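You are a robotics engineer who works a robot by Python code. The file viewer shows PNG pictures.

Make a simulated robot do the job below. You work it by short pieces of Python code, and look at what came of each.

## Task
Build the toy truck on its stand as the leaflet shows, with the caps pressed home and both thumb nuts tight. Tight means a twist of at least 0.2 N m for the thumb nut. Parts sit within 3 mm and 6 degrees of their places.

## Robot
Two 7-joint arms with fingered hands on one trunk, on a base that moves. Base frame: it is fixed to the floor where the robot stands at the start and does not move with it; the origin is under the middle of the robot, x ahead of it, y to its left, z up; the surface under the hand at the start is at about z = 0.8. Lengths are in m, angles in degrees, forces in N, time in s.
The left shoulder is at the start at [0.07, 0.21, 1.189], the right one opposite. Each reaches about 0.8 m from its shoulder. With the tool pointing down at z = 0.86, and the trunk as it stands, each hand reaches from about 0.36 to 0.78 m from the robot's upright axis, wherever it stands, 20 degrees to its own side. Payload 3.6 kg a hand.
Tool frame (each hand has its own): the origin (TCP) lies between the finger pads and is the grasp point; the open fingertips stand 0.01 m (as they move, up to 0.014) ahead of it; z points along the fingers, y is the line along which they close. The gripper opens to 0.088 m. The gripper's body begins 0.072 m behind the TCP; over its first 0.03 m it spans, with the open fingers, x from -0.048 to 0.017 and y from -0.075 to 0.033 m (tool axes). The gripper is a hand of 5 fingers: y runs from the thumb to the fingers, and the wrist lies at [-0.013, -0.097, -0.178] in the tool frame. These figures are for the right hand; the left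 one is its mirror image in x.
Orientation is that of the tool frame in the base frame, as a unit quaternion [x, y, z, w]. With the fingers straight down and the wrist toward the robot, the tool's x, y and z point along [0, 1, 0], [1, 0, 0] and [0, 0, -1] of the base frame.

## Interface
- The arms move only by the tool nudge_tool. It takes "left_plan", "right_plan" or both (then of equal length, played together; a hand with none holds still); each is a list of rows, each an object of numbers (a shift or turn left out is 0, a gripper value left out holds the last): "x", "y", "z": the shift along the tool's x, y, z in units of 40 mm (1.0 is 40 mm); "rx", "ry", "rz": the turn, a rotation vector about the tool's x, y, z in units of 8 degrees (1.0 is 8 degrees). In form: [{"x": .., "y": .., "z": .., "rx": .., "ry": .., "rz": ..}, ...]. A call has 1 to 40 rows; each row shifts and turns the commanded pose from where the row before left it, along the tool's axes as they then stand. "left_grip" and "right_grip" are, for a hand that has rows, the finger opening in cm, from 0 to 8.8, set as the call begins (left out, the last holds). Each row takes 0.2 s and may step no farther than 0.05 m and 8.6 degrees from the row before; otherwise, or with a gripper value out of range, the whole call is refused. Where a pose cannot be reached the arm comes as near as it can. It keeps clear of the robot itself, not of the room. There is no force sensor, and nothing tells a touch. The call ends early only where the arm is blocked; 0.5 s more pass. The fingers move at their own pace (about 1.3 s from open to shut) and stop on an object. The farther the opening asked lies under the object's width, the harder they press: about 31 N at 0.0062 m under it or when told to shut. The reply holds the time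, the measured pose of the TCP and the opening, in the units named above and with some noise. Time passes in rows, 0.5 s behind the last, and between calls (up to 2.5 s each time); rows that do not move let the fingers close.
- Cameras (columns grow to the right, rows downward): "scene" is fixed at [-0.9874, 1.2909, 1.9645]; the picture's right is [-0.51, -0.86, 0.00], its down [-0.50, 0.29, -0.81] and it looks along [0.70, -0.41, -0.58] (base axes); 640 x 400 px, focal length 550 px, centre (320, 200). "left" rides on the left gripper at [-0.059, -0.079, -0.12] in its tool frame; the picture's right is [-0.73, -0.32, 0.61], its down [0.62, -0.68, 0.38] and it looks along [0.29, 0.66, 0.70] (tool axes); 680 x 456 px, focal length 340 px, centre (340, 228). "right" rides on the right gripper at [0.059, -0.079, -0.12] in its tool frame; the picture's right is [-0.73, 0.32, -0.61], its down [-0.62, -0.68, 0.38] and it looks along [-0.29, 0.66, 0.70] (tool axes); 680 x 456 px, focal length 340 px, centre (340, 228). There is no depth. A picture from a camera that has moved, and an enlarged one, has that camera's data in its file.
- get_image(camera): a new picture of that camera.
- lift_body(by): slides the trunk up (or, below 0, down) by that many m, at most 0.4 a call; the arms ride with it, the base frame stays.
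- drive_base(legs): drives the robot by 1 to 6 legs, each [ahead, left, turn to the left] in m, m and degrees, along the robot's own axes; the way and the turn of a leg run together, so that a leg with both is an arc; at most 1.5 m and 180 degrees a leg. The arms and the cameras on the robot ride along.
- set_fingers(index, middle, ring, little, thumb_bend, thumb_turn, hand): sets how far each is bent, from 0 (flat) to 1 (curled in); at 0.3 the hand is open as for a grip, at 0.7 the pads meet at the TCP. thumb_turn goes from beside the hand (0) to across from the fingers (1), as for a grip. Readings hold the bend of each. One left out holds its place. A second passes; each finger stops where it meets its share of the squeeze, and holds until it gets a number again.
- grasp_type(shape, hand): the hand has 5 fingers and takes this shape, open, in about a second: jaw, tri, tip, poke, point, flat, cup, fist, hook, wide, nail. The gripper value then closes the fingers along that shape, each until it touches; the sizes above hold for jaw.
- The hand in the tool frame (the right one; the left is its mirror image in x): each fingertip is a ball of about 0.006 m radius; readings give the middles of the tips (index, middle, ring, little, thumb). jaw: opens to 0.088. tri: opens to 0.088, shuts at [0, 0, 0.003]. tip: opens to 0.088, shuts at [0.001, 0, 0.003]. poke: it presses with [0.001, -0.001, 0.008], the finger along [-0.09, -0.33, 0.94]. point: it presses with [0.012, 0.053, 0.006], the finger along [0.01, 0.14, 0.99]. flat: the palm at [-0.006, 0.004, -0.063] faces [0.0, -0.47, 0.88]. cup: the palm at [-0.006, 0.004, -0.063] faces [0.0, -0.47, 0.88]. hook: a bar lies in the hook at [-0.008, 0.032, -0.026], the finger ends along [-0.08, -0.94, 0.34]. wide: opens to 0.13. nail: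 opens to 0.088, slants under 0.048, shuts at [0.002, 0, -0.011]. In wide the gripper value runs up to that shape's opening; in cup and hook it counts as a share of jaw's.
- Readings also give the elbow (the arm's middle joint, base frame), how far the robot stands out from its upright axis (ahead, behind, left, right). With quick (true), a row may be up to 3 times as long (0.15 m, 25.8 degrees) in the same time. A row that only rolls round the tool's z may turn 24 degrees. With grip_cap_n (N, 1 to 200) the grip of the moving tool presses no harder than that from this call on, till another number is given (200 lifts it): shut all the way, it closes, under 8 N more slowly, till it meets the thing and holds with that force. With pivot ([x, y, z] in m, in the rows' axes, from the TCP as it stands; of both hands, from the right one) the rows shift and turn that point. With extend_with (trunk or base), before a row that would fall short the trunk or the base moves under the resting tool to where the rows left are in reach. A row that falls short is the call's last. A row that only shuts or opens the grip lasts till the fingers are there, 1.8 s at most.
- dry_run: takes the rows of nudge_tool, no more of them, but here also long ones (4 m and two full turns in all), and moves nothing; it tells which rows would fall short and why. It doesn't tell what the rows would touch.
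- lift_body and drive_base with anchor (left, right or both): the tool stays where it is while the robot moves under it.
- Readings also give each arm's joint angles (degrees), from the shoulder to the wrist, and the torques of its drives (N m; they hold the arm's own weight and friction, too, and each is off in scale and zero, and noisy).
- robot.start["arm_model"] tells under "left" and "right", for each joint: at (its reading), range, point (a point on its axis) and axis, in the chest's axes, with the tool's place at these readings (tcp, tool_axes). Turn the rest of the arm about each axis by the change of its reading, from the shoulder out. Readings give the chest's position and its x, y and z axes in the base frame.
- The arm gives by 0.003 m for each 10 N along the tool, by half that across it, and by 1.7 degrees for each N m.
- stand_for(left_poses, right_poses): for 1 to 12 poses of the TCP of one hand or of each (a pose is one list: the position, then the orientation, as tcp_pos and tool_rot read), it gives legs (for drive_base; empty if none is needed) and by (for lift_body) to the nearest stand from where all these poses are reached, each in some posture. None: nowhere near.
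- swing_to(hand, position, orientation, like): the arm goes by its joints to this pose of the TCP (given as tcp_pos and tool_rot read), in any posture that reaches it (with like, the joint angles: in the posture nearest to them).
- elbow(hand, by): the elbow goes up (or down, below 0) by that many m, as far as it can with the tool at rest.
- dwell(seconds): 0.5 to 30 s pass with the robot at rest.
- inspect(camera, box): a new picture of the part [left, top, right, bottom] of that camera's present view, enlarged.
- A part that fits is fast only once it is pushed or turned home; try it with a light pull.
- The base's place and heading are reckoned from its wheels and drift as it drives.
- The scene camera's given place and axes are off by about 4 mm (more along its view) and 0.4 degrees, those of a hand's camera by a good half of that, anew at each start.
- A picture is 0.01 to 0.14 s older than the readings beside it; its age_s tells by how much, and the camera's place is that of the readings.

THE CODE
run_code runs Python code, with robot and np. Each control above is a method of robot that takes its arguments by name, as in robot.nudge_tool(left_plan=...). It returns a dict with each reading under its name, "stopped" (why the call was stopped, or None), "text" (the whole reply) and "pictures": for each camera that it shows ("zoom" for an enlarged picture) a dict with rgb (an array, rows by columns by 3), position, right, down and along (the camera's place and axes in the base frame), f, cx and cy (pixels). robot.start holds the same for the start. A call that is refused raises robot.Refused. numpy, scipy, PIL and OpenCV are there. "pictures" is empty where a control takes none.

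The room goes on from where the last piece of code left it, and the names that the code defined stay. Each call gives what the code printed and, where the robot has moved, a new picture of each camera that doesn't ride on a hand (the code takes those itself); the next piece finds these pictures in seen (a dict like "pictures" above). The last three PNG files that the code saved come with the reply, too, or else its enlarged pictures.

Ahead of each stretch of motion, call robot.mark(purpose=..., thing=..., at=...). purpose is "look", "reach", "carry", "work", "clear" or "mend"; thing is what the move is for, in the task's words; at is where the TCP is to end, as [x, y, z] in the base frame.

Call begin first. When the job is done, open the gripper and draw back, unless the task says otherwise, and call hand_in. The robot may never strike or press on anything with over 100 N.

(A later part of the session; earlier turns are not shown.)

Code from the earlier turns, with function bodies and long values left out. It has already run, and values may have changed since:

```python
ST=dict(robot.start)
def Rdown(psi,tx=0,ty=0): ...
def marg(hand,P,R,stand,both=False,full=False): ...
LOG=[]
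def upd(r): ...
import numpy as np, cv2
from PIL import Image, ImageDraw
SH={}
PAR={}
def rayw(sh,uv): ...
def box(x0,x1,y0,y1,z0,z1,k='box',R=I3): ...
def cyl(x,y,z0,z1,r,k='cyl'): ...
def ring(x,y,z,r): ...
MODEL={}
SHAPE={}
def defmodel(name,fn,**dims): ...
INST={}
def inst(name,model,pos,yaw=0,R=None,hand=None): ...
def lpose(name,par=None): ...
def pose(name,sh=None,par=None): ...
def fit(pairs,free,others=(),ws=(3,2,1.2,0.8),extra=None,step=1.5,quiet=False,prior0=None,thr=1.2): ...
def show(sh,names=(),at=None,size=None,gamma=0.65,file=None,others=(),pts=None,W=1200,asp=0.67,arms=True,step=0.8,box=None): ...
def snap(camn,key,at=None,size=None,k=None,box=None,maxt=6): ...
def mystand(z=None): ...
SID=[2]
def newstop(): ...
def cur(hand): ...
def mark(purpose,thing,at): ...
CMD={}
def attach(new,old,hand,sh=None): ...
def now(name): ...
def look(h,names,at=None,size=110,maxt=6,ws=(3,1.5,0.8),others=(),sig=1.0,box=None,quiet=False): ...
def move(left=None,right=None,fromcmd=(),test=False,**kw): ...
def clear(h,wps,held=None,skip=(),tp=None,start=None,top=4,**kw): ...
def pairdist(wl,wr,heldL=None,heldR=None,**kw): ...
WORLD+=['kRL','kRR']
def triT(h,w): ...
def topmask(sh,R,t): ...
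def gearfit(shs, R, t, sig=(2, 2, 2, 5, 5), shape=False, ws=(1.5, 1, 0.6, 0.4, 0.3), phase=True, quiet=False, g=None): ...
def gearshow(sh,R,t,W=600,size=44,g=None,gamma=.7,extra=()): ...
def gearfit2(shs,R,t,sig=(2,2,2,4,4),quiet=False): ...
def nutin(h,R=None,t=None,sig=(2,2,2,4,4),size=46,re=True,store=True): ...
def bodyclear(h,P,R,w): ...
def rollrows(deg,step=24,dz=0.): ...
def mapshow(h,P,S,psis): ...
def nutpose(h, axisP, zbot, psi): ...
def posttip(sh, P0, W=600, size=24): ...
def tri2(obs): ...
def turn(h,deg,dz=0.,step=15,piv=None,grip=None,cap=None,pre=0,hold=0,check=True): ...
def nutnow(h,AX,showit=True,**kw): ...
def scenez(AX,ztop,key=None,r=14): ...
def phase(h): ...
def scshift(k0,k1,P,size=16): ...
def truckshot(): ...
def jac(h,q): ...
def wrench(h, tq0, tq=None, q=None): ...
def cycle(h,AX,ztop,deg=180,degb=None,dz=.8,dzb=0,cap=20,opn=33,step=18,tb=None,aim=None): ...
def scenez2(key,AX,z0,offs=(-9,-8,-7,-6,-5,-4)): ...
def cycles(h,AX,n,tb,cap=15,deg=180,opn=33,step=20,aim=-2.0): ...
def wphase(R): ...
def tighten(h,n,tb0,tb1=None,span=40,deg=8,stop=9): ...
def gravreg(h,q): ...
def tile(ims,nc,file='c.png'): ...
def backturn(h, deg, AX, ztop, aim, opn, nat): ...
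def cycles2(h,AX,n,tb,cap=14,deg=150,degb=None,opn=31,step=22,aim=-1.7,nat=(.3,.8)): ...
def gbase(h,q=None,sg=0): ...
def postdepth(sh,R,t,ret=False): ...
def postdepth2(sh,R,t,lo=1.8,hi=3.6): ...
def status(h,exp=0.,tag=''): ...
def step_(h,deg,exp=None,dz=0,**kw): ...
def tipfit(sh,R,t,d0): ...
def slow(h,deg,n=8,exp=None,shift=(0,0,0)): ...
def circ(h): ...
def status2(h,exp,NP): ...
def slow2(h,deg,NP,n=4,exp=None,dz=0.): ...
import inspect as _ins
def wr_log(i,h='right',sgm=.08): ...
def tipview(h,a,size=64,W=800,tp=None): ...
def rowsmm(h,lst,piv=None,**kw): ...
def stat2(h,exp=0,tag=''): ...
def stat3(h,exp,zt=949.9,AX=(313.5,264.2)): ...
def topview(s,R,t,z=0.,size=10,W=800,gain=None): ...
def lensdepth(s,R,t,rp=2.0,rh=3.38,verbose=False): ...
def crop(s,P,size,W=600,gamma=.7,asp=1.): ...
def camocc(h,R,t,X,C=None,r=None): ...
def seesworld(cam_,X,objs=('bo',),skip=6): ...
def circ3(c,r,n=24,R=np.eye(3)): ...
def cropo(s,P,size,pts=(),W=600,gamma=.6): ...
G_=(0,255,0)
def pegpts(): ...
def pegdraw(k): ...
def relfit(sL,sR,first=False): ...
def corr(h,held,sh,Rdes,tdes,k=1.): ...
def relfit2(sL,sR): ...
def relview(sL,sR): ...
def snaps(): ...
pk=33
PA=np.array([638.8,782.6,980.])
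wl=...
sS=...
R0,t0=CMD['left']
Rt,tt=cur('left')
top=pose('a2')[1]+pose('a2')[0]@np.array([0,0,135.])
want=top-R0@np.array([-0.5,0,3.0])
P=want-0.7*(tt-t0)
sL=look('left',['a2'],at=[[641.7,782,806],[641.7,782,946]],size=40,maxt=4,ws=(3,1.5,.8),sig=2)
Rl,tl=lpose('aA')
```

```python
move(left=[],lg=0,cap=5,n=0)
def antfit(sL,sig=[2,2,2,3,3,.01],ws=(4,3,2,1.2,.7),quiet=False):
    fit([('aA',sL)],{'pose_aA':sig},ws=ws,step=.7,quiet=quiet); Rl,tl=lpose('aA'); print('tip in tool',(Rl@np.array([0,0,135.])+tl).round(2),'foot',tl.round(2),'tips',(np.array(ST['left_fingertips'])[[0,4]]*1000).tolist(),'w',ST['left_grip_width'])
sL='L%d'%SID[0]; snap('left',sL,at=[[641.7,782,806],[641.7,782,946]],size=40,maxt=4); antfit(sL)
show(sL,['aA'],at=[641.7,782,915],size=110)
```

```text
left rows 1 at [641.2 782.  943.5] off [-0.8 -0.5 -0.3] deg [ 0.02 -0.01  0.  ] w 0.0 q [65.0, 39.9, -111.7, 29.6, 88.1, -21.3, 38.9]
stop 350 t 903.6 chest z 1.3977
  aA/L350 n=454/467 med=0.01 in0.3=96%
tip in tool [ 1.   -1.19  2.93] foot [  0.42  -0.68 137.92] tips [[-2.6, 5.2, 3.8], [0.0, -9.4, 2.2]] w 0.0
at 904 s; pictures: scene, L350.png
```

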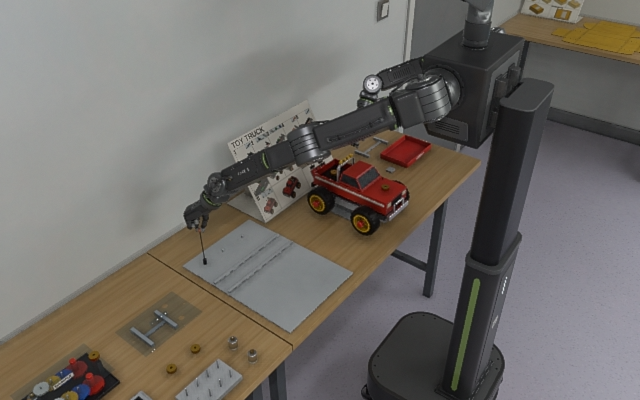

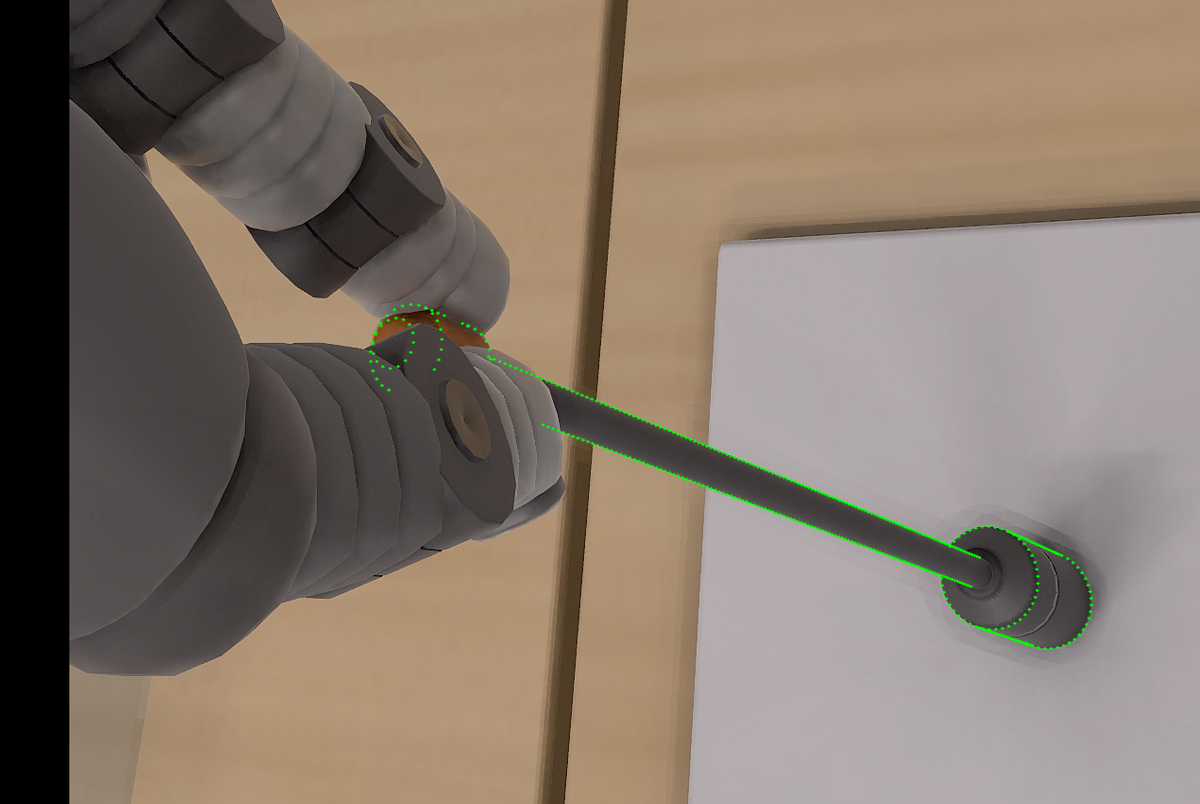

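```python
upd(robot.dwell(seconds=0.5)); newstop()
sL='L%d'%SID[0]; snap('left',sL,at=[[641.7,782,806],[641.7,782,946]],size=40,maxt=4); antfit(sL,ws=(1.5,1,.6)); print(ST['left_bend'],ST['t'])
sS='S%d'%SID[0]; snap('scene',sS,at=[641.7,782,946],size=60,k=6,maxt=1)
def tipcirc(h,s,idx=(0,4),tp=None):
    Rt,tt=cur(h); tp=np.array(ST[h+'_fingertips'])[list(idx)]*1000 if tp is None else np.array(tp); o,_=rayw(s,np.array([100,100.])); ex=[]
    for p in tp:
        c=Rt@p+tt; d=c-o; d/=np.linalg.norm(d); e1=np.cross(d,[0,0,1.]); e1/=np.linalg.norm(e1); e2=np.cross(d,e1)
        ex.append(([c]+[c+6*(np.cos(x)*e1+np.sin(x)*e2) for x in np.radians(np.arange(0,360,12))],(0,255,255)))
    return ex
Ra,ta=now('aA'); c=Ra@np.array([0,0,135.])+ta
tile([cropo(sL,c,40,tipcirc('left',sL)+[(circ3(Ra@np.array([0,0,z])+ta,3.44),G_) for z in (131.3,138)],W=800),cropo('L349',c,40,[],W=800)],2)
print(LOG[-3]['left_fingertips'],LOG[-2]['left_fingertips'])
```

```text
aA/L351 n=447/470 med=0.02 in0.3=98%
tip in tool [ 1.13 -1.92  3.07] foot [  0.47  -0.6  138.07] tips [[-1.4, 4.1000000000000005, 4.8], [1.4, -10.0, 2.9]] w 0.0
[0.67, 0.99, 1.0, 1.0, 0.7, 1.0] 904.1
[[-0.0003, 0.017, 0.0032], [0.0078, -0.0033, -0.0402], [0.0207, -0.0063, -0.0463], [0.031, -0.0072, -0.0524], [0.0001, -0.0193, 0.0019]] [[-0.0026, 0.0052, 0.0038], [0.0066, -0.0032, -0.0459], [0.0214, -0.0062, -0.05], [0.0302, -0.0073, -0.0546], [0.0, -0.0094, 0.0022]]
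at 904 s; pictures: scene, c.png
```

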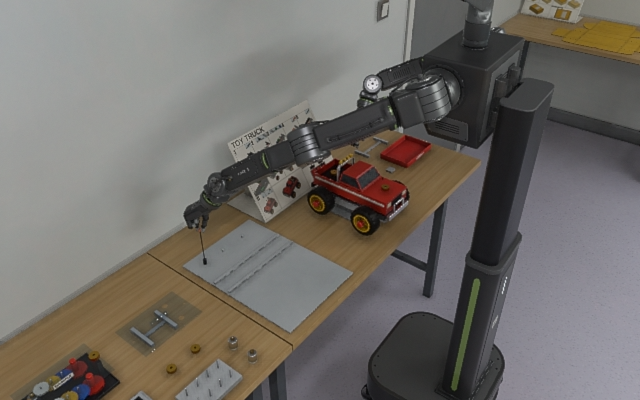

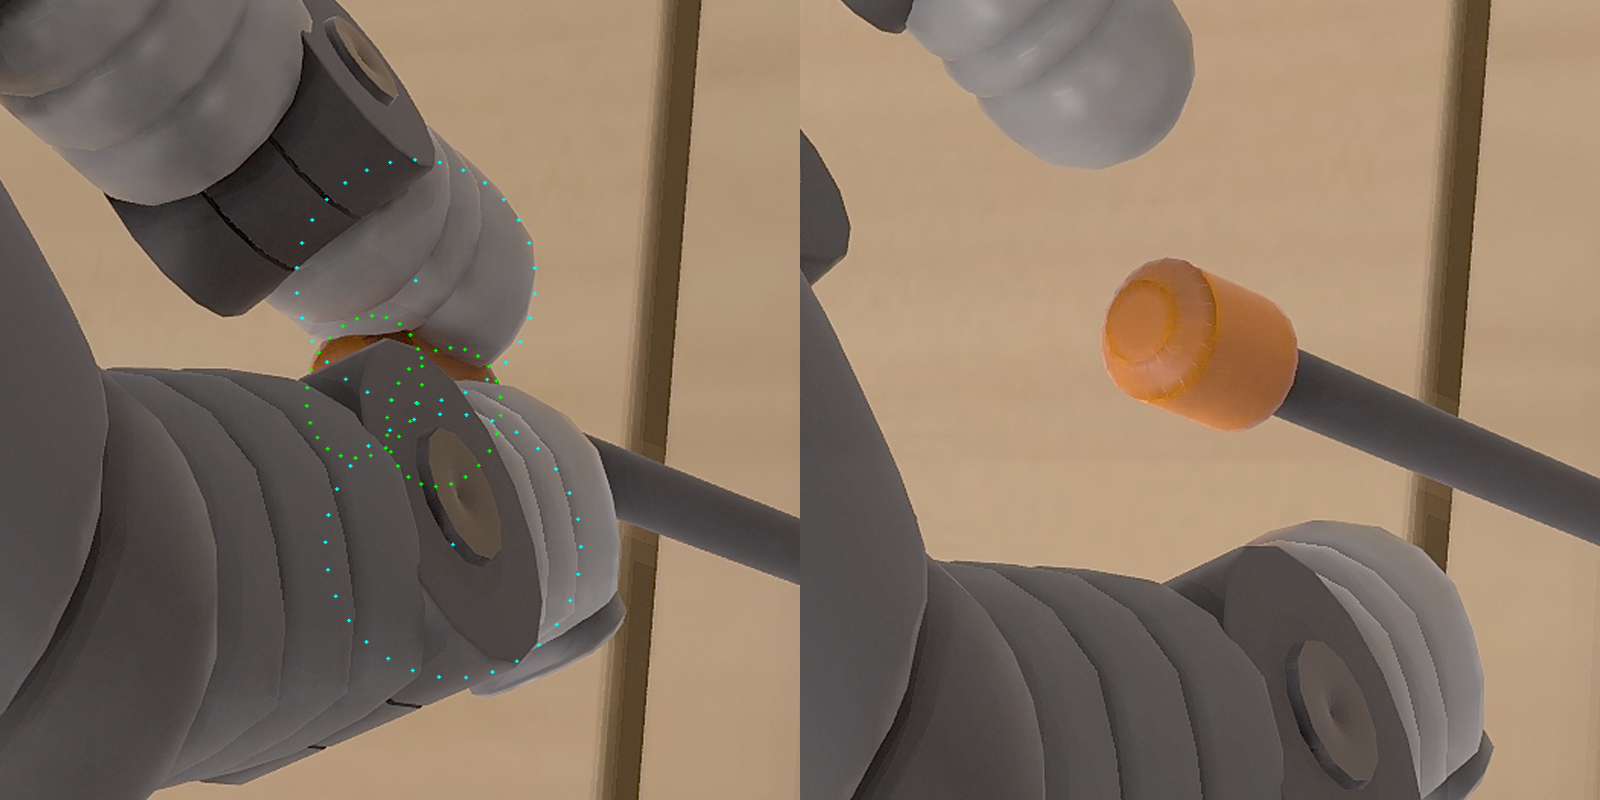

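```python
R0,t0=CMD['left']; mark('carry','aerial',[353.8,215,1088])
move(left=[(t0+[0,0,14],R0,5),(t0+[0,0,30],R0,9)],fromcmd=['left']); WORLD.remove('a2')
sL='L%d'%SID[0]; snap('left',sL,at=[[641.7,782,836],[641.7,782,976]],size=60,maxt=4); antfit(sL,sig=[3,3,2,5,5,.01],ws=(6,4,3,2,1.2,.7))
show(sL,['aA'],at=[641.7,782,945],size=130)
```

```text
left rows 7 at [642.2 783.7 972.1] off [ 2.   0.5 -2.3] deg [-0.15 -0.09 -0.16] w 0.0 q [71.3, 45.2, -115.3, 40.5, 79.2, -23.8, 49.2]
stop 352 t 905.8 chest z 1.3977
  aA/L352 n=429/442 med=0.02 in0.3=96%
tip in tool [ 1.15 -1.75  3.12] foot [  4.82   1.86 138.03] tips [[-0.4, 4.8, 4.1000000000000005], [-1.5, -9.4, 4.0]] w 0.0
at 906 s; pictures: scene, L352.png
```

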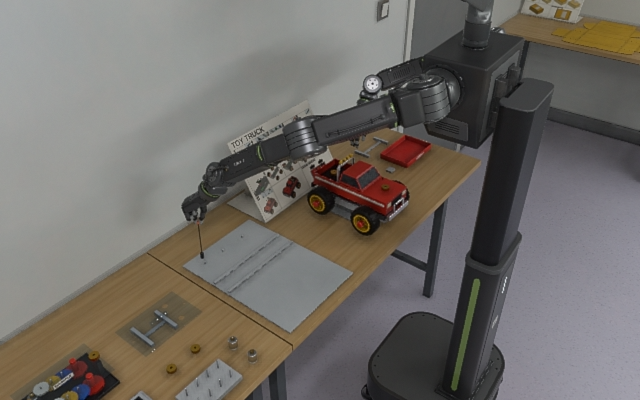

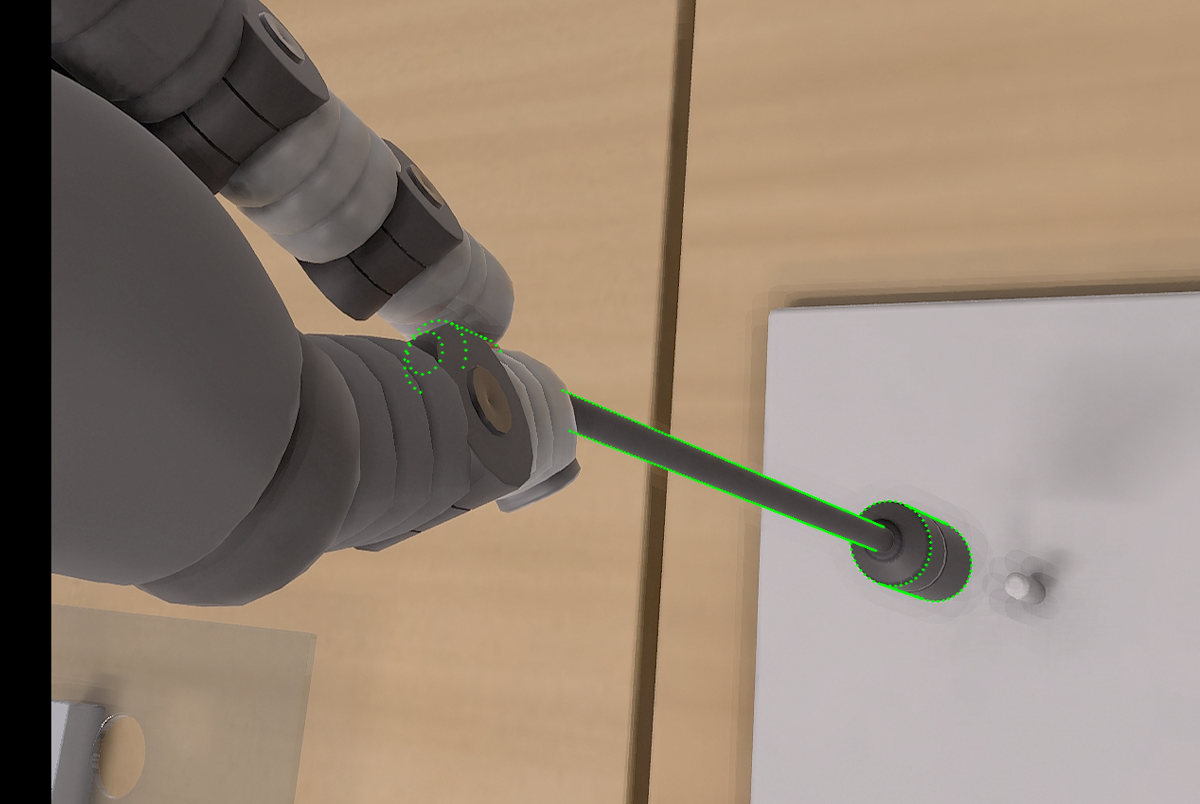

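```python
def toolview(s,size=46,W=620):
    im=SH[s]['img']; f=SH[s]['f']; Rc=np.array([[-0.73,-0.32,0.61],[0.62,-0.68,0.38],[0.29,0.66,0.70]]); p=Rc@(np.array([0,0,-3.])-[-59,-79,-120]); c=np.array([SH[s]['cx']+f*p[0]/p[2],SH[s]['cy']+f*p[1]/p[2]])
    hw=size/2*f/p[2]; k=W/(2*hw); M=np.array([[k,0,W/2-k*c[0]],[0,k,W/2-k*c[1]]]); o=cv2.warpAffine((255*(im/255.)**.6).astype(np.uint8),M,(W,W),flags=cv2.INTER_CUBIC)
    for g in range(0,W,62): o[g,::4]=255; o[::4,g]=255
    return o
tile([toolview(s) for s in('L350','L351','L352')],3)
print(LOG[-1]['left_bend'])
```

```text
[0.66, 0.99, 1.0, 1.0, 0.7, 1.0]
at 906 s; pictures: c.png
```

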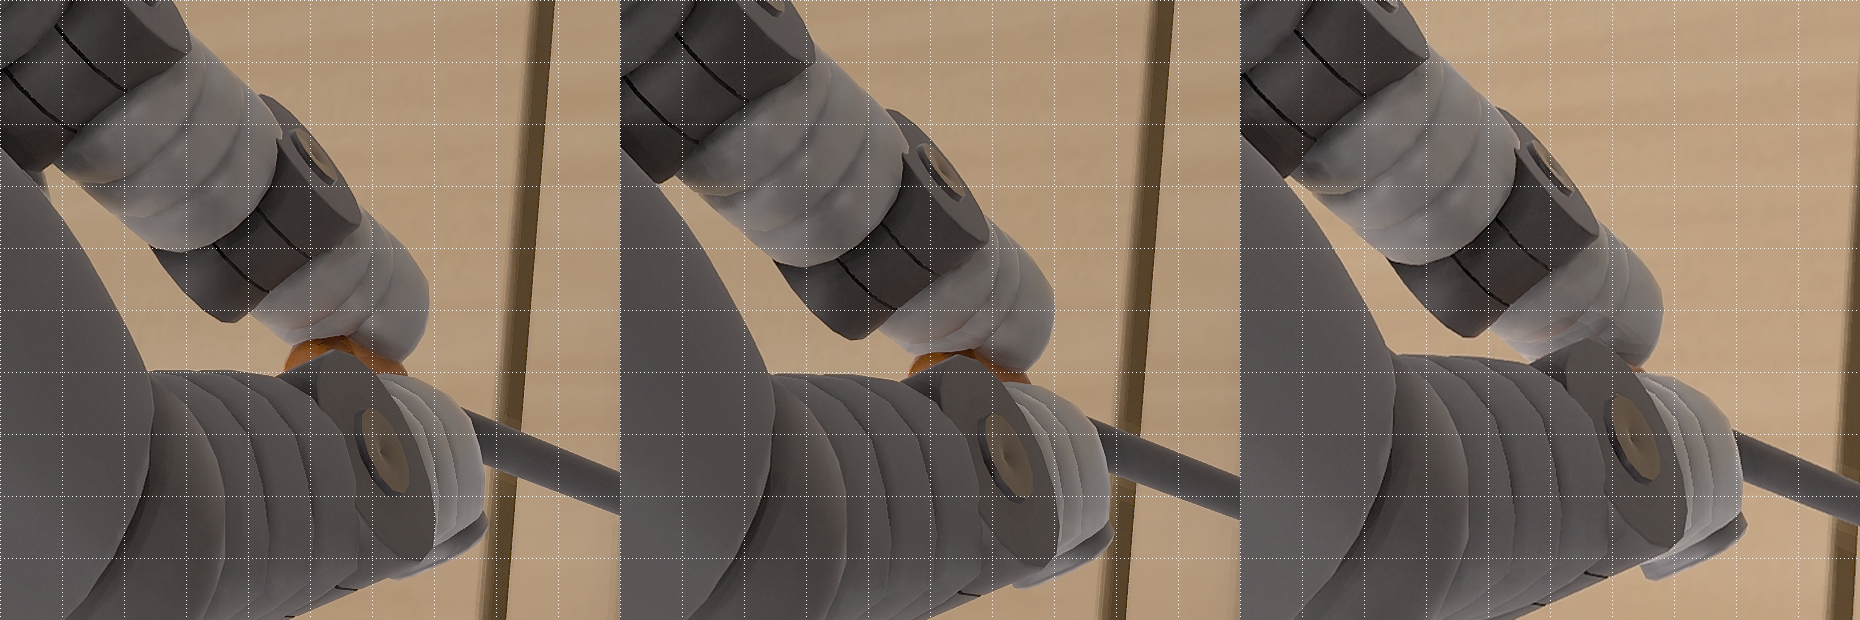

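```python
Rl,tl=lpose('aA'); pu=-95; PEGA=pose('pa')[1]+[.6,.2,0]; R1=Rdown(pu); PH=PEGA+[0,0,17.5]-R1@tl; print(PH)
wl=[(np.array([600,735,1010.]),Rdown(22)),(np.array([450,540,1090.]),Rdown(-28)),(np.array([348,340,1118.]),Rdown(-80)),(np.array([PH[0]-1,PH[1]+6,1112.]),R1,20),(PH,R1,8)]
clear('left',wl,held='aA',top=7); print(pairdist(wl,[(cur('right')[1],cur('right')[0])],heldL='aA'))
if move(left=wl,test=True,fromcmd=['left'],vmax=30):
    move(left=wl,fromcmd=['left'],vmax=30,hold=2)
    sL='L%d'%SID[0]; snap('left',sL,at=[[354,215,940],PH],size=60,maxt=6)
    sR='R%d'%SID[0]; snap('right',sR,at=[[354,215,940],[354,215,1090],[420,215,950]],size=50,maxt=6)
    show(sL,['aA','pa'],at=[354,215,1010],size=170,file='a'); show(sR,['aA','pa'],at=[354,215,1010],size=200,file='b',asp=.9)
```

```text
[ 349.7472  217.5156 1092.224 ]
clear: aA-bo 16.6 @81/81 ; aA-table 30.6 @1/81 ; aA-nF 34.3 @66/81 ; aA-ch 42.1 @66/81 ; aA-wFR 51.9 @81/81 ; aA-dkA 65.4 @81/81 ; aA-wFL 69.3 @51/81 
[497, 482, 465, 450, 436, 426, 418, 412, 386, 360, 335, 311, 289, 269, 252, 236, 219, 205, 191, 178, 166, 156, 147, 144, 139, 134, 132]
n=29 every row is in reach
left rows 31 at [ 352.1  218.4 1091.9] off [ 2.3  0.9 -0.4] deg [ 0.16  0.36 -0.2 ] w 0.0 q [90.3, 26.4, -115.2, 124.9, 71.0, -32.8, 6.8]
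stop 353 t 913.4 chest z 1.3912
at 917 s; pictures: scene, a.png, b.png
```

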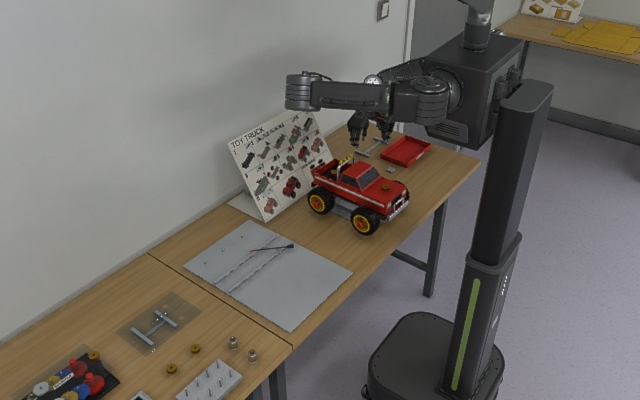

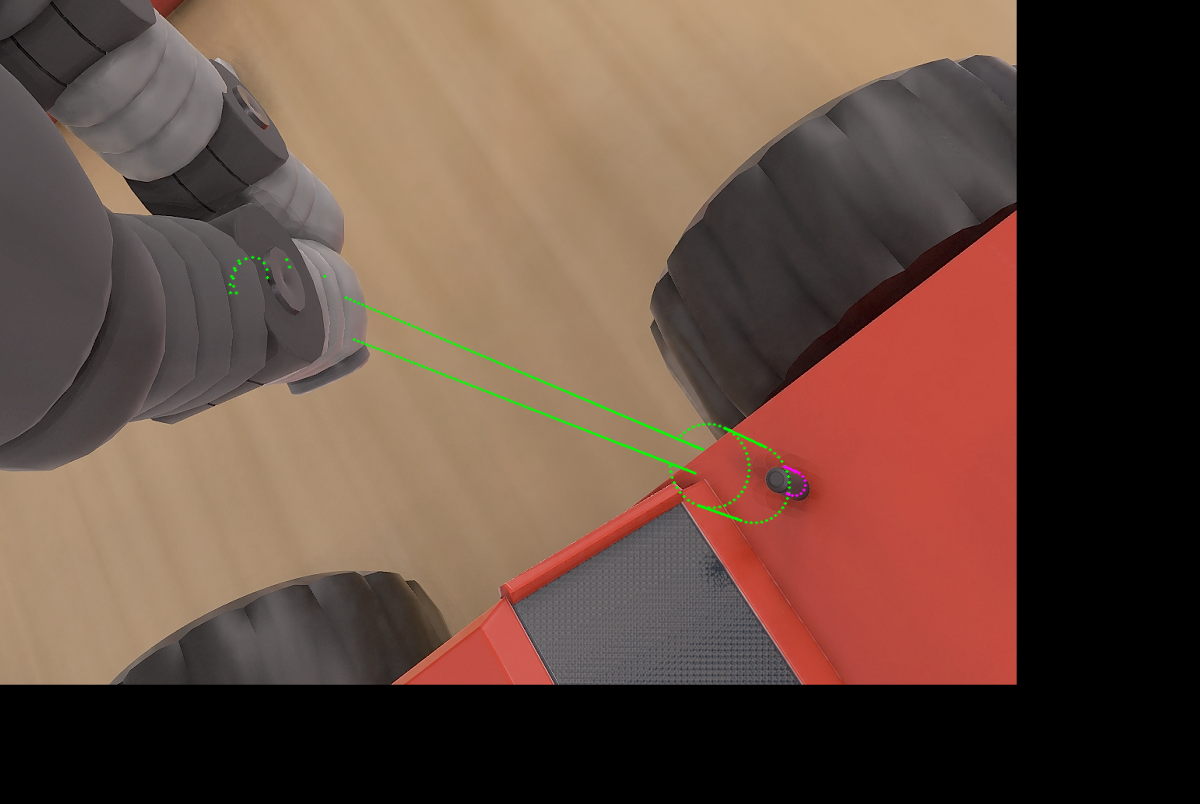

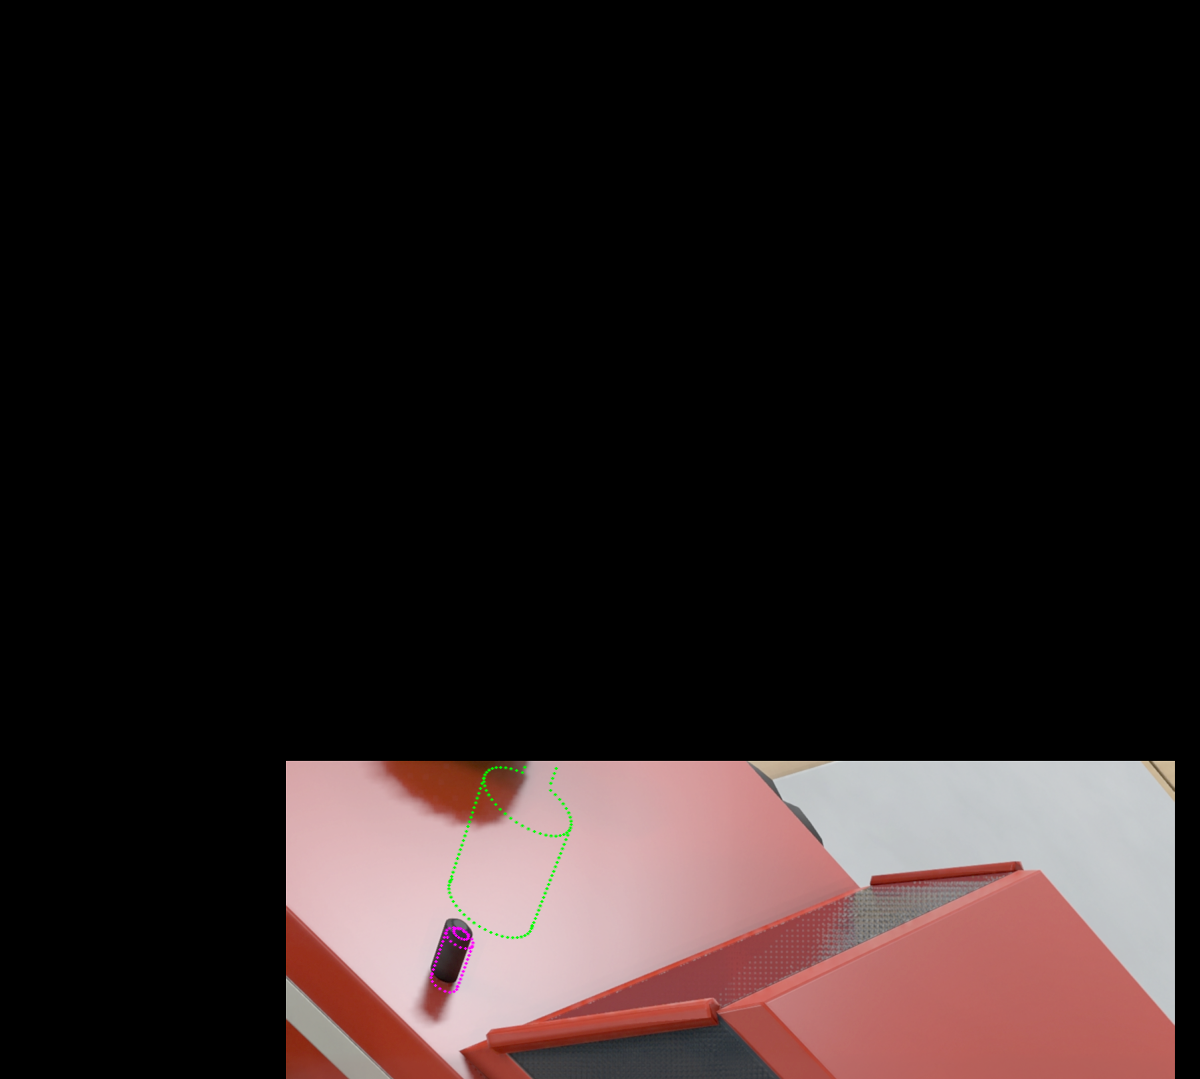

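```python
sS='S%d'%SID[0]; snap('scene',sS,box=[235,225,310,270],k=6,maxt=1)
im=SH[sS]['img']; print(im.shape); Image.fromarray(cv2.resize((255*(im/255.)**.8).astype(np.uint8),None,fx=2.5,fy=2.5,interpolation=cv2.INTER_CUBIC)).save('c.png')
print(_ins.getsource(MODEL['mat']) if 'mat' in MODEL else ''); print([k for k in INST if 'mat' in k]); 
try: print(dict(zip(SHAPE['mat'],PAR['shape_mat'].round(1))),lpose('mat'))
except Exception as e: print(e)
```

```text
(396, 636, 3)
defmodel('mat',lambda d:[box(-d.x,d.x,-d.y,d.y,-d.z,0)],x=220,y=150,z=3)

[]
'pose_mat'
at 919 s; pictures: c.png
```

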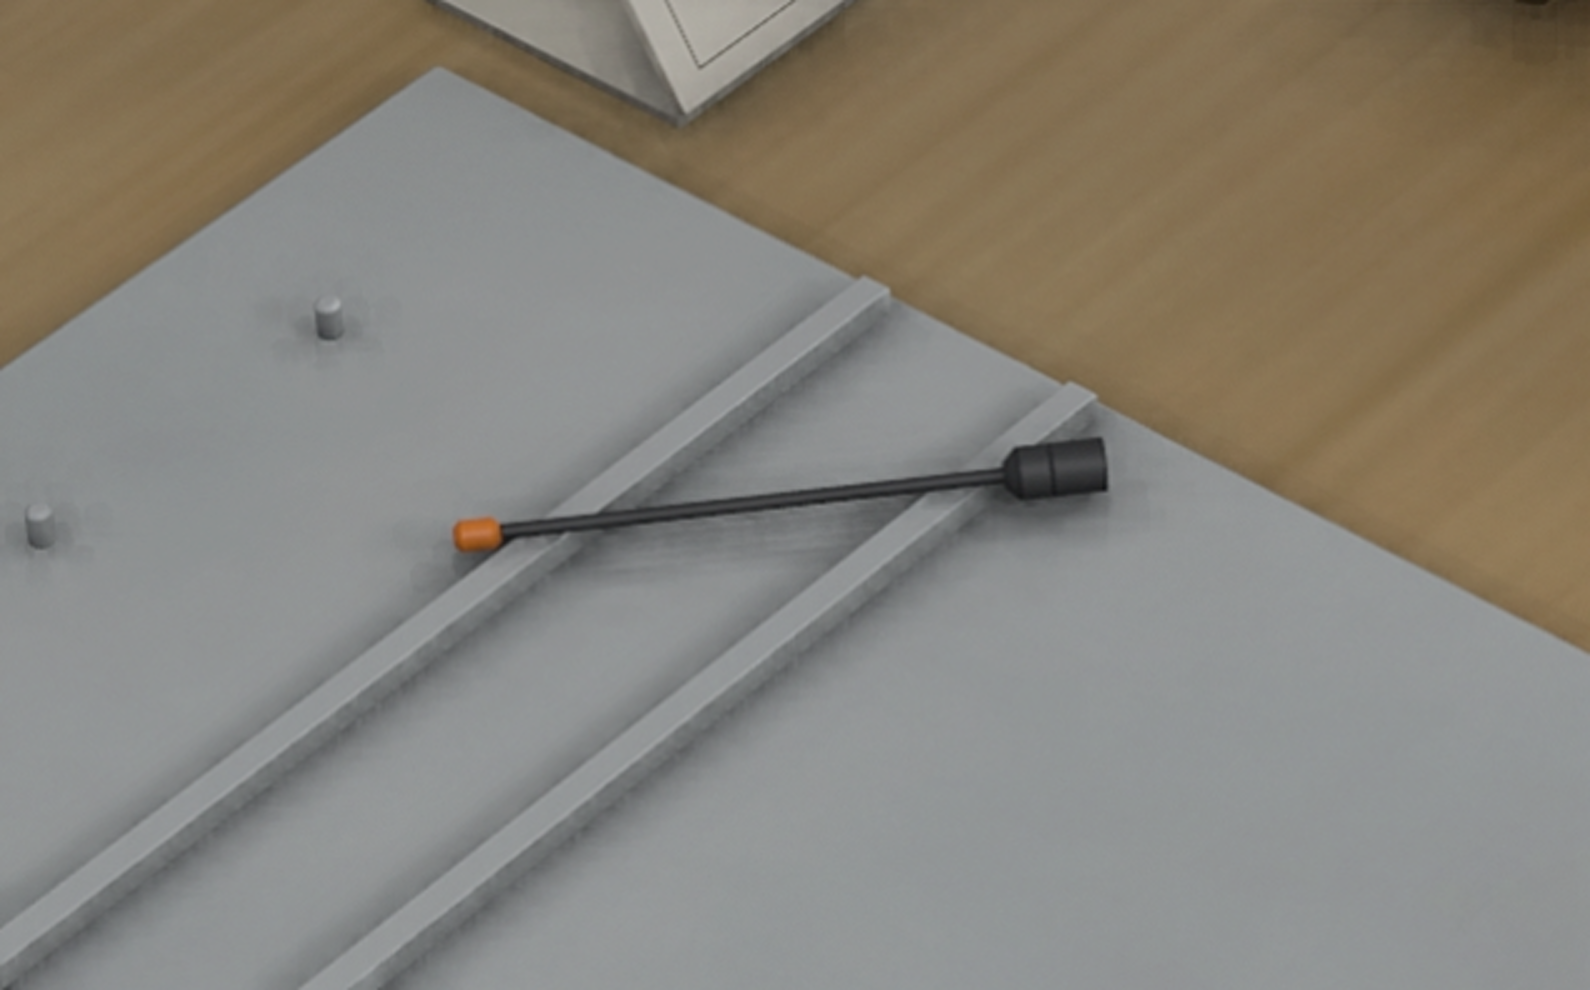

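```python
k=1/2.5
def sray(u,v,z): t0,d=rayw(sS,np.array([u*k,v*k])); return t0+d*(z-t0[2])/d[2]
foot=sray(1106,464,813.8); tip=sray(454,537,813.8); print(foot,tip,np.linalg.norm(tip-foot),np.degrees(np.arctan2(*(tip-foot)[[1,0]])))
for nm,pts in (('rail1',[(864,277),(889,292),(0,935),(0,968)]),('rail2',[(1071,382),(1097,398),(302,989),(348,989)])): print(nm,[sray(u,v,812).round(1).tolist() for u,v in pts])
print('rail foot',sray(889,311,806),sray(1097,417,806),'pegs',sray(329,333,806),sray(39,542,806))
def Rside(th,up):
    z=np.array([np.cos(np.radians(th)),np.sin(np.radians(th)),0]); x=np.array([0,0,1.*up]); return np.c_[x,np.cross(z,x),z]
G=foot+(tip-foot)/np.linalg.norm(tip-foot)*70; print(G)
for z in (1.39,1.3,1.2,1.1):
    S=mystand(z); print('trunk',z,'pick',[(p,int(marg('left',(G+[0,0,3])/1000,Rdown(p),S))) for p in (-34,146)])
    for up in (1,-1): print('   index','down' if up>0 else 'up  ',[(th,int(marg('left',np.array([.354,.215,1.01]),Rside(th,up),S))) for th in range(-180,91,15)])
```

```text
[467.2038 555.5834 813.8   ] [562.1021 658.485  813.8   ] 139.9800719315017 47.317018820504444
rail1 [[552.4, 537.8, 812.0], [544.5, 538.3, 812.0], [551.6, 801.5, 812.0], [544.6, 808.1, 812.0]]
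rail2 [[492.4, 537.5, 812.0], [484.4, 538.2, 812.0], [492.3, 775.5, 812.0], [485.0, 769.9, 812.0]]
rail foot [545.1664 537.9974 806.    ] [485.025 537.811 806.   ] pegs [638.5363 619.2114 806.    ] [638.3996 707.7016 806.    ]
[514.6597 607.0416 813.8   ]
trunk 1.39 pick [(-34, 50), (146, -31)]
   index down [(-180, -59), (-165, -48), (-150, -30), (-135, -6), (-120, -21), (-105, -4), (-90, 7), (-75, 18), (-60, 20), (-45, 30), (-30, 36), (-15, 34), (0, 36), (15, 38), (30, 27), (45, 15), (60, 4), (75, -8), (90, -20)]
   index up   [(-180, -22), (-165, -1), (-150, 11), (-135, 24), (-120, 32), (-105, 41), (-90, 43), (-75, 35), (-60, 30), (-45, 23), (-30, 17), (-15, 10), (0, -2), (15, -15), (30, -28), (45, -20), (60, -44), (75, -62), (90, -74)]
trunk 1.3 pick [(-34, 61), (146, 12)]
   index down [(-180, -14), (-165, -2), (-150, -43), (-135, -28), (-120, -12), (-105, 0), (-90, 10), (-75, 11), (-60, 17), (-45, 21), (-30, 17), (-15, 15), (0, 17), (15, 22), (30, 28), (45, 16), (60, 5), (75, -5), (90, -15)]
   index up   [(-180, -5), (-165, 7), (-150, 18), (-135, 29), (-120, 35), (-105, 28), (-90, 22), (-75, 20), (-60, 18), (-45, 14), (-30, 8), (-15, 4), (0, 0), (15, -11), (30, -22), (45, -35), (60, -45), (75, -13), (90, -25)]
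trunk 1.2 pick [(-34, 49), (146, 7)]
   index down [(-180, -57), (-165, -50), (-150, -38), (-135, -24), (-120, -9), (-105, 3), (-90, 7), (-75, 11), (-60, 13), (-45, 5), (-30, 0), (-15, -2), (0, 0), (15, 5), (30, 14), (45, 9), (60, 0), (75, -5), (90, -15)]
   index up   [(-180, 0), (-165, 11), (-150, 22), (-135, 28), (-120, 18), (-105, 10), (-90, 4), (-75, 1), (-60, 3), (-45, 8), (-30, 10), (-15, 6), (0, 2), (15, -9), (30, -21), (45, -33), (60, -43), (75, -49), (90, -57)]
trunk 1.1 pick [(-34, 39), (146, 3)]
   index down [(-180, -60), (-165, -52), (-150, -38), (-135, -24), (-120, -9), (-105, 4), (-90, 10), (-75, 14), (-60, 3), (-45, -5), (-30, -13), (-15, -15), (0, -12), (15, -5), (30, 0), (45, -5), (60, -13), (75, -21), (90, -28)]
   index up   [(-180, 1), (-165, 13), (-150, 20), (-135, 18), (-120, 7), (-105, -2), (-90, -9), (-75, -12), (-60, -10), (-45, -4), (-30, 0), (-15, -3), (0, -11), (15, -18), (30, -27), (45, -33), (60, -42), (75, -50), (90, -58)]
at 919 s; pictures: none, as the robot has not moved
```

```python
ax=(tip-foot)/np.linalg.norm(tip-foot); ang=np.degrees(np.arctan2(ax[1],ax[0])); pk=ang-90; G=foot+ax*74
Ra=np.c_[[0,0,-1.],np.cross(ax,[0,0,-1.]),ax]; print(np.linalg.det(Ra)); inst('aL','ant2',foot,R=Ra)
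defmodel('rails',lambda d:[box(484.5,492.3,538,808,806,806+d.h),box(544.5,552.3,538,808,806,806+d.h)],h=6); inst('rails','rails',[0,0,0]); WORLD+=['rails']
PH=np.array([G[0],G[1],850.]); mark('mend','aerial',PH)
wl=[(np.array([375,380,1070.]),Rdown(-75)),(np.array([490,585,920.]),Rdown(pk-3)),(PH,Rdown(pk),20)]
clear('left',wl+[(PH-[0,0,33.7],Rdown(pk))],tp=triT('left',16),top=6)
if move(left=wl+[(PH-[0,0,33.7],Rdown(pk))],test=True,fromcmd=['left']):
    upd(robot.grasp_type(shape='tri',hand='left')); newstop()
    move(left=wl,fromcmd=['left'],lg=17)
    sL='L%d'%SID[0]; snap('left',sL,at=[foot,tip,[518,609,806]],size=40,maxt=6)
    show(sL,['aL','rails'],at=G,size=170,file='a')
```

```text
1.0
clear: hand-table 0.9 @57/57 [-7.0, 14.0, 3.0]; hand-rails 5.0 @57/57 [7.0, 17.0, -1.0]; hand-bo 91.9 @13/57 [7.0, 14.0, 3.0]
n=19 every row is in reach
left rows 18 at [518.5 609.8 849.6] off [ 1.1 -0.1 -0.4] deg [-0.29  0.03 -0.04] w 18.1 q [41.3, 50.3, -83.7, 57.5, 134.0, -25.2, -81.1]
stop 355 t 925.8 chest z 1.3925
at 926 s; pictures: scene, a.png
```

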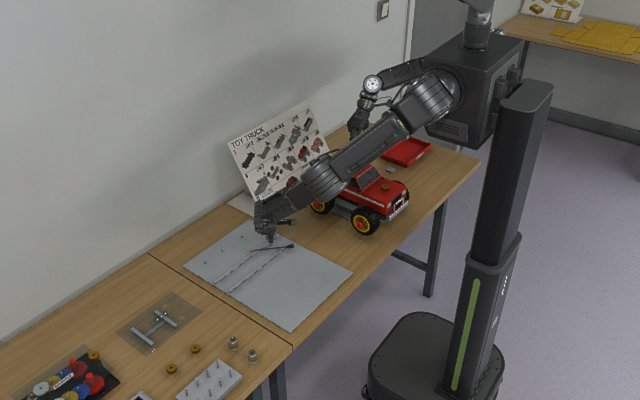

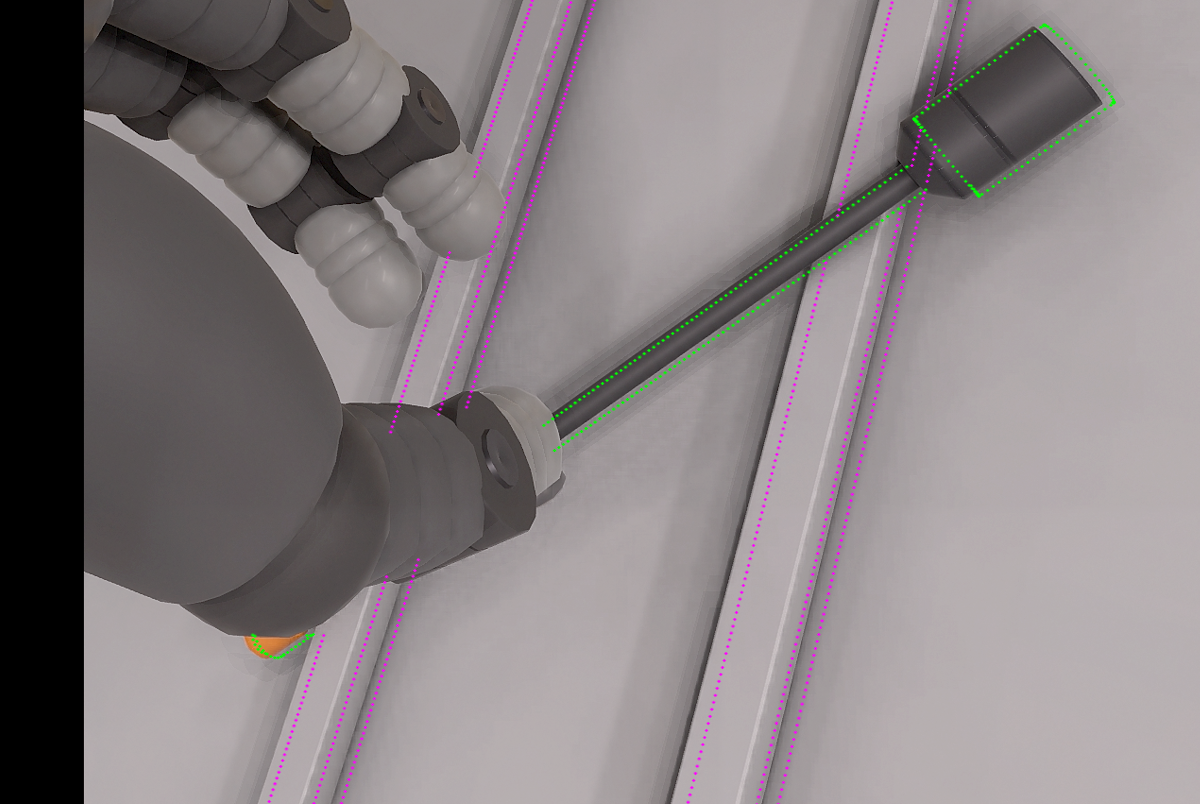

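```python
print(PAR['pose_aL'],INST['aL'])
fit([('aL',sL)],{'pose_aL':[2,2,1.,1,1,1]},ws=(2,1.2,.8,.5),step=.6); Ra,ta=pose('aL'); print(ta,Ra[:,2],np.degrees(np.arctan2(Ra[1,2],Ra[0,2])),ta+74*Ra[:,2])
defmodel('rails',lambda d:[box(-d.a-d.w,-d.a+d.w,-70,200,0,d.h),box(d.a-d.w,d.a+d.w,-70,200,0,d.h)],a=30,w=4,h=6); inst('rails','rails',[519.8,608,806])
fit([('rails',sL)],{'pose_rails':[2,.01,1.,.05,.05,.5],'shape_rails':[.05,.3,1.]},ws=(2,1.2,.8,.5),others=['aL']); print(PAR['pose_rails'].round(2),PAR['shape_rails'].round(2))
print(np.array(ST['left_fingertips'])[[0,1,4]]*1000)
show(sL,['aL','rails'],at=G,size=150,file='a')
```

```text
[467.2038 555.5834 813.8      0.       0.       0.    ] {'model': 'ant2', 'R0': array([[ 0.    , -0.7351,  0.6779],
       [ 0.    ,  0.6779,  0.7351],
       [-1.    ,  0.    ,  0.    ]]), 'hand': None}
  aL/L355 n=342/369 med=0.03 in0.3=98%
[468.3822 556.0126 814.0218] [0.6771 0.7359 0.0042] 47.38346826181117 [518.4863 610.4688 814.3296]
  rails/L355 n=487/500 med=0.02 in0.3=97%
[520.16 608.   806.1   -0.03   0.01  -0.08] [29.97  3.93  6.07]
[[ -6.9  14.    2.7]
 [  6.8  13.8   2.4]
 [ -0.3 -15.7   2. ]]
at 926 s; pictures: a.png
```

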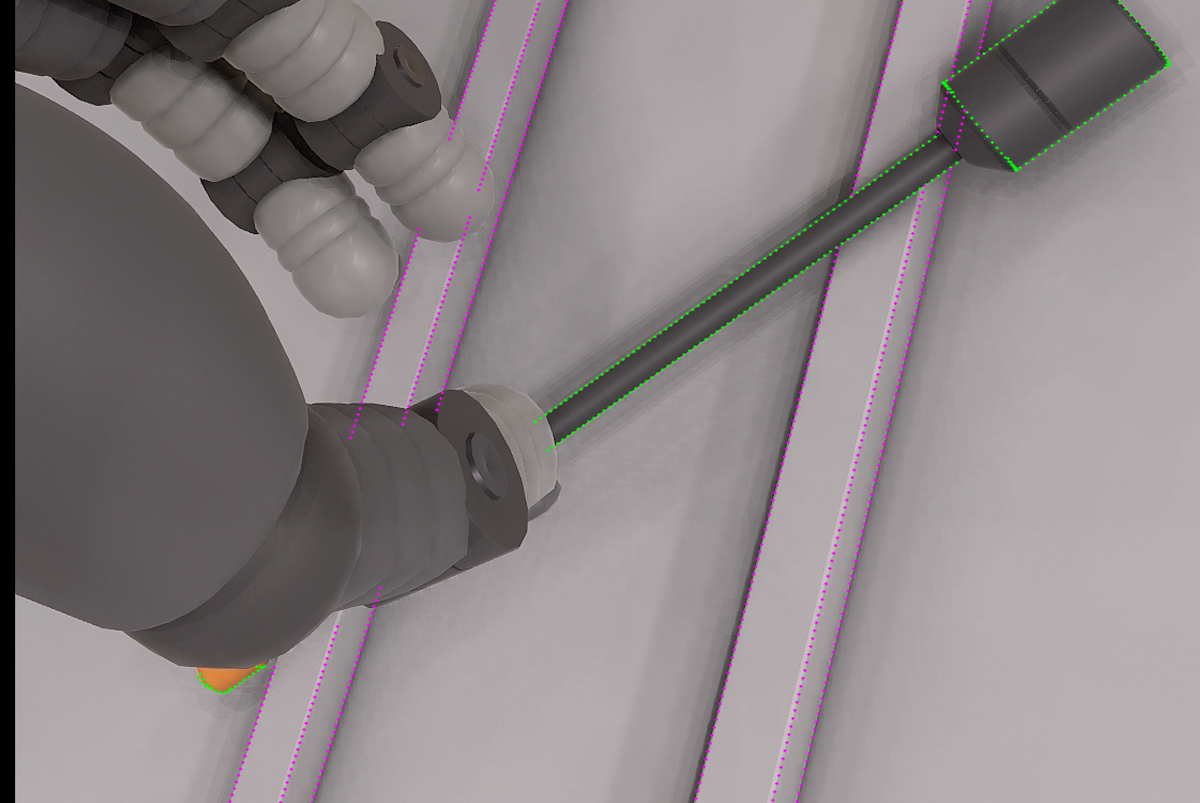

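```python
Ra,ta=pose('aL'); G=ta+74*Ra[:,2]; G[2]=814.0; pk=47.38-90; R1=Rdown(pk); R0,t0=CMD['left']; Rt,tt=cur('left')
want=G-R1@np.array([0,0.3,2.1]); P=want-0.7*(tt-t0); print(want,P); mark('mend','aerial',want)
move(left=[(P+[0,0,9],R1,12),(P,R1,4.5)],fromcmd=['left'])
sL='L%d'%SID[0]; snap('left',sL,at=[foot,G,[518,609,806]],size=40,maxt=6); kL='err_%d_left'%SID[0]
fit([('aL',sL),('rails',sL)],{kL:[.05,.05,.05,2,2,2]},ws=(2,1.2,.8,.5),others=['aL']); print(PAR[kL].round(2))
attach('aB','aL','left',sL); Rl,tl=lpose('aB'); print('rod in tool at 67,74,81',[(Rl@np.array([0,0,g])+tl).round(2).tolist() for g in(67,74,81)],(np.array(ST['left_fingertips'])[[0,1,4]]*1000).tolist(),wr_log(len(LOG)-1,'left')[0].round(1))
show(sL,['aL','rails'],at=G-Ra[:,2]*25,size=120,file='a')
```

```text
[518.2655 610.672  816.1   ] [517.4827 610.7715 816.4137]
left rows 6 at [518.6 610.9 816.9] off [1.1 0.1 0.5] deg [-0.17  0.08 -0.02] w 18.1 q [38.2, 43.7, -80.1, 45.7, 139.5, -28.7, -90.9]
stop 356 t 927.4 chest z 1.3912
  aL/L356 n=134/153 med=0.03 in0.3=99%
  rails/L356 n=290/308 med=0.03 in0.3=96%
[ 0.01 -0.    0.    0.08 -0.01  0.17]
rod in tool at 67,74,81 [[-7.44, 0.16, 2.79], [-0.44, 0.16, 2.74], [6.56, 0.16, 2.69]] [[-6.8999999999999995, 14.0, 2.7], [6.8, 13.799999999999999, 2.4], [-0.3, -15.7, 2.0]] [ 0.2  0.3  0.6 -0.  -0.   0.1]
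at 927 s; pictures: scene, a.png
```

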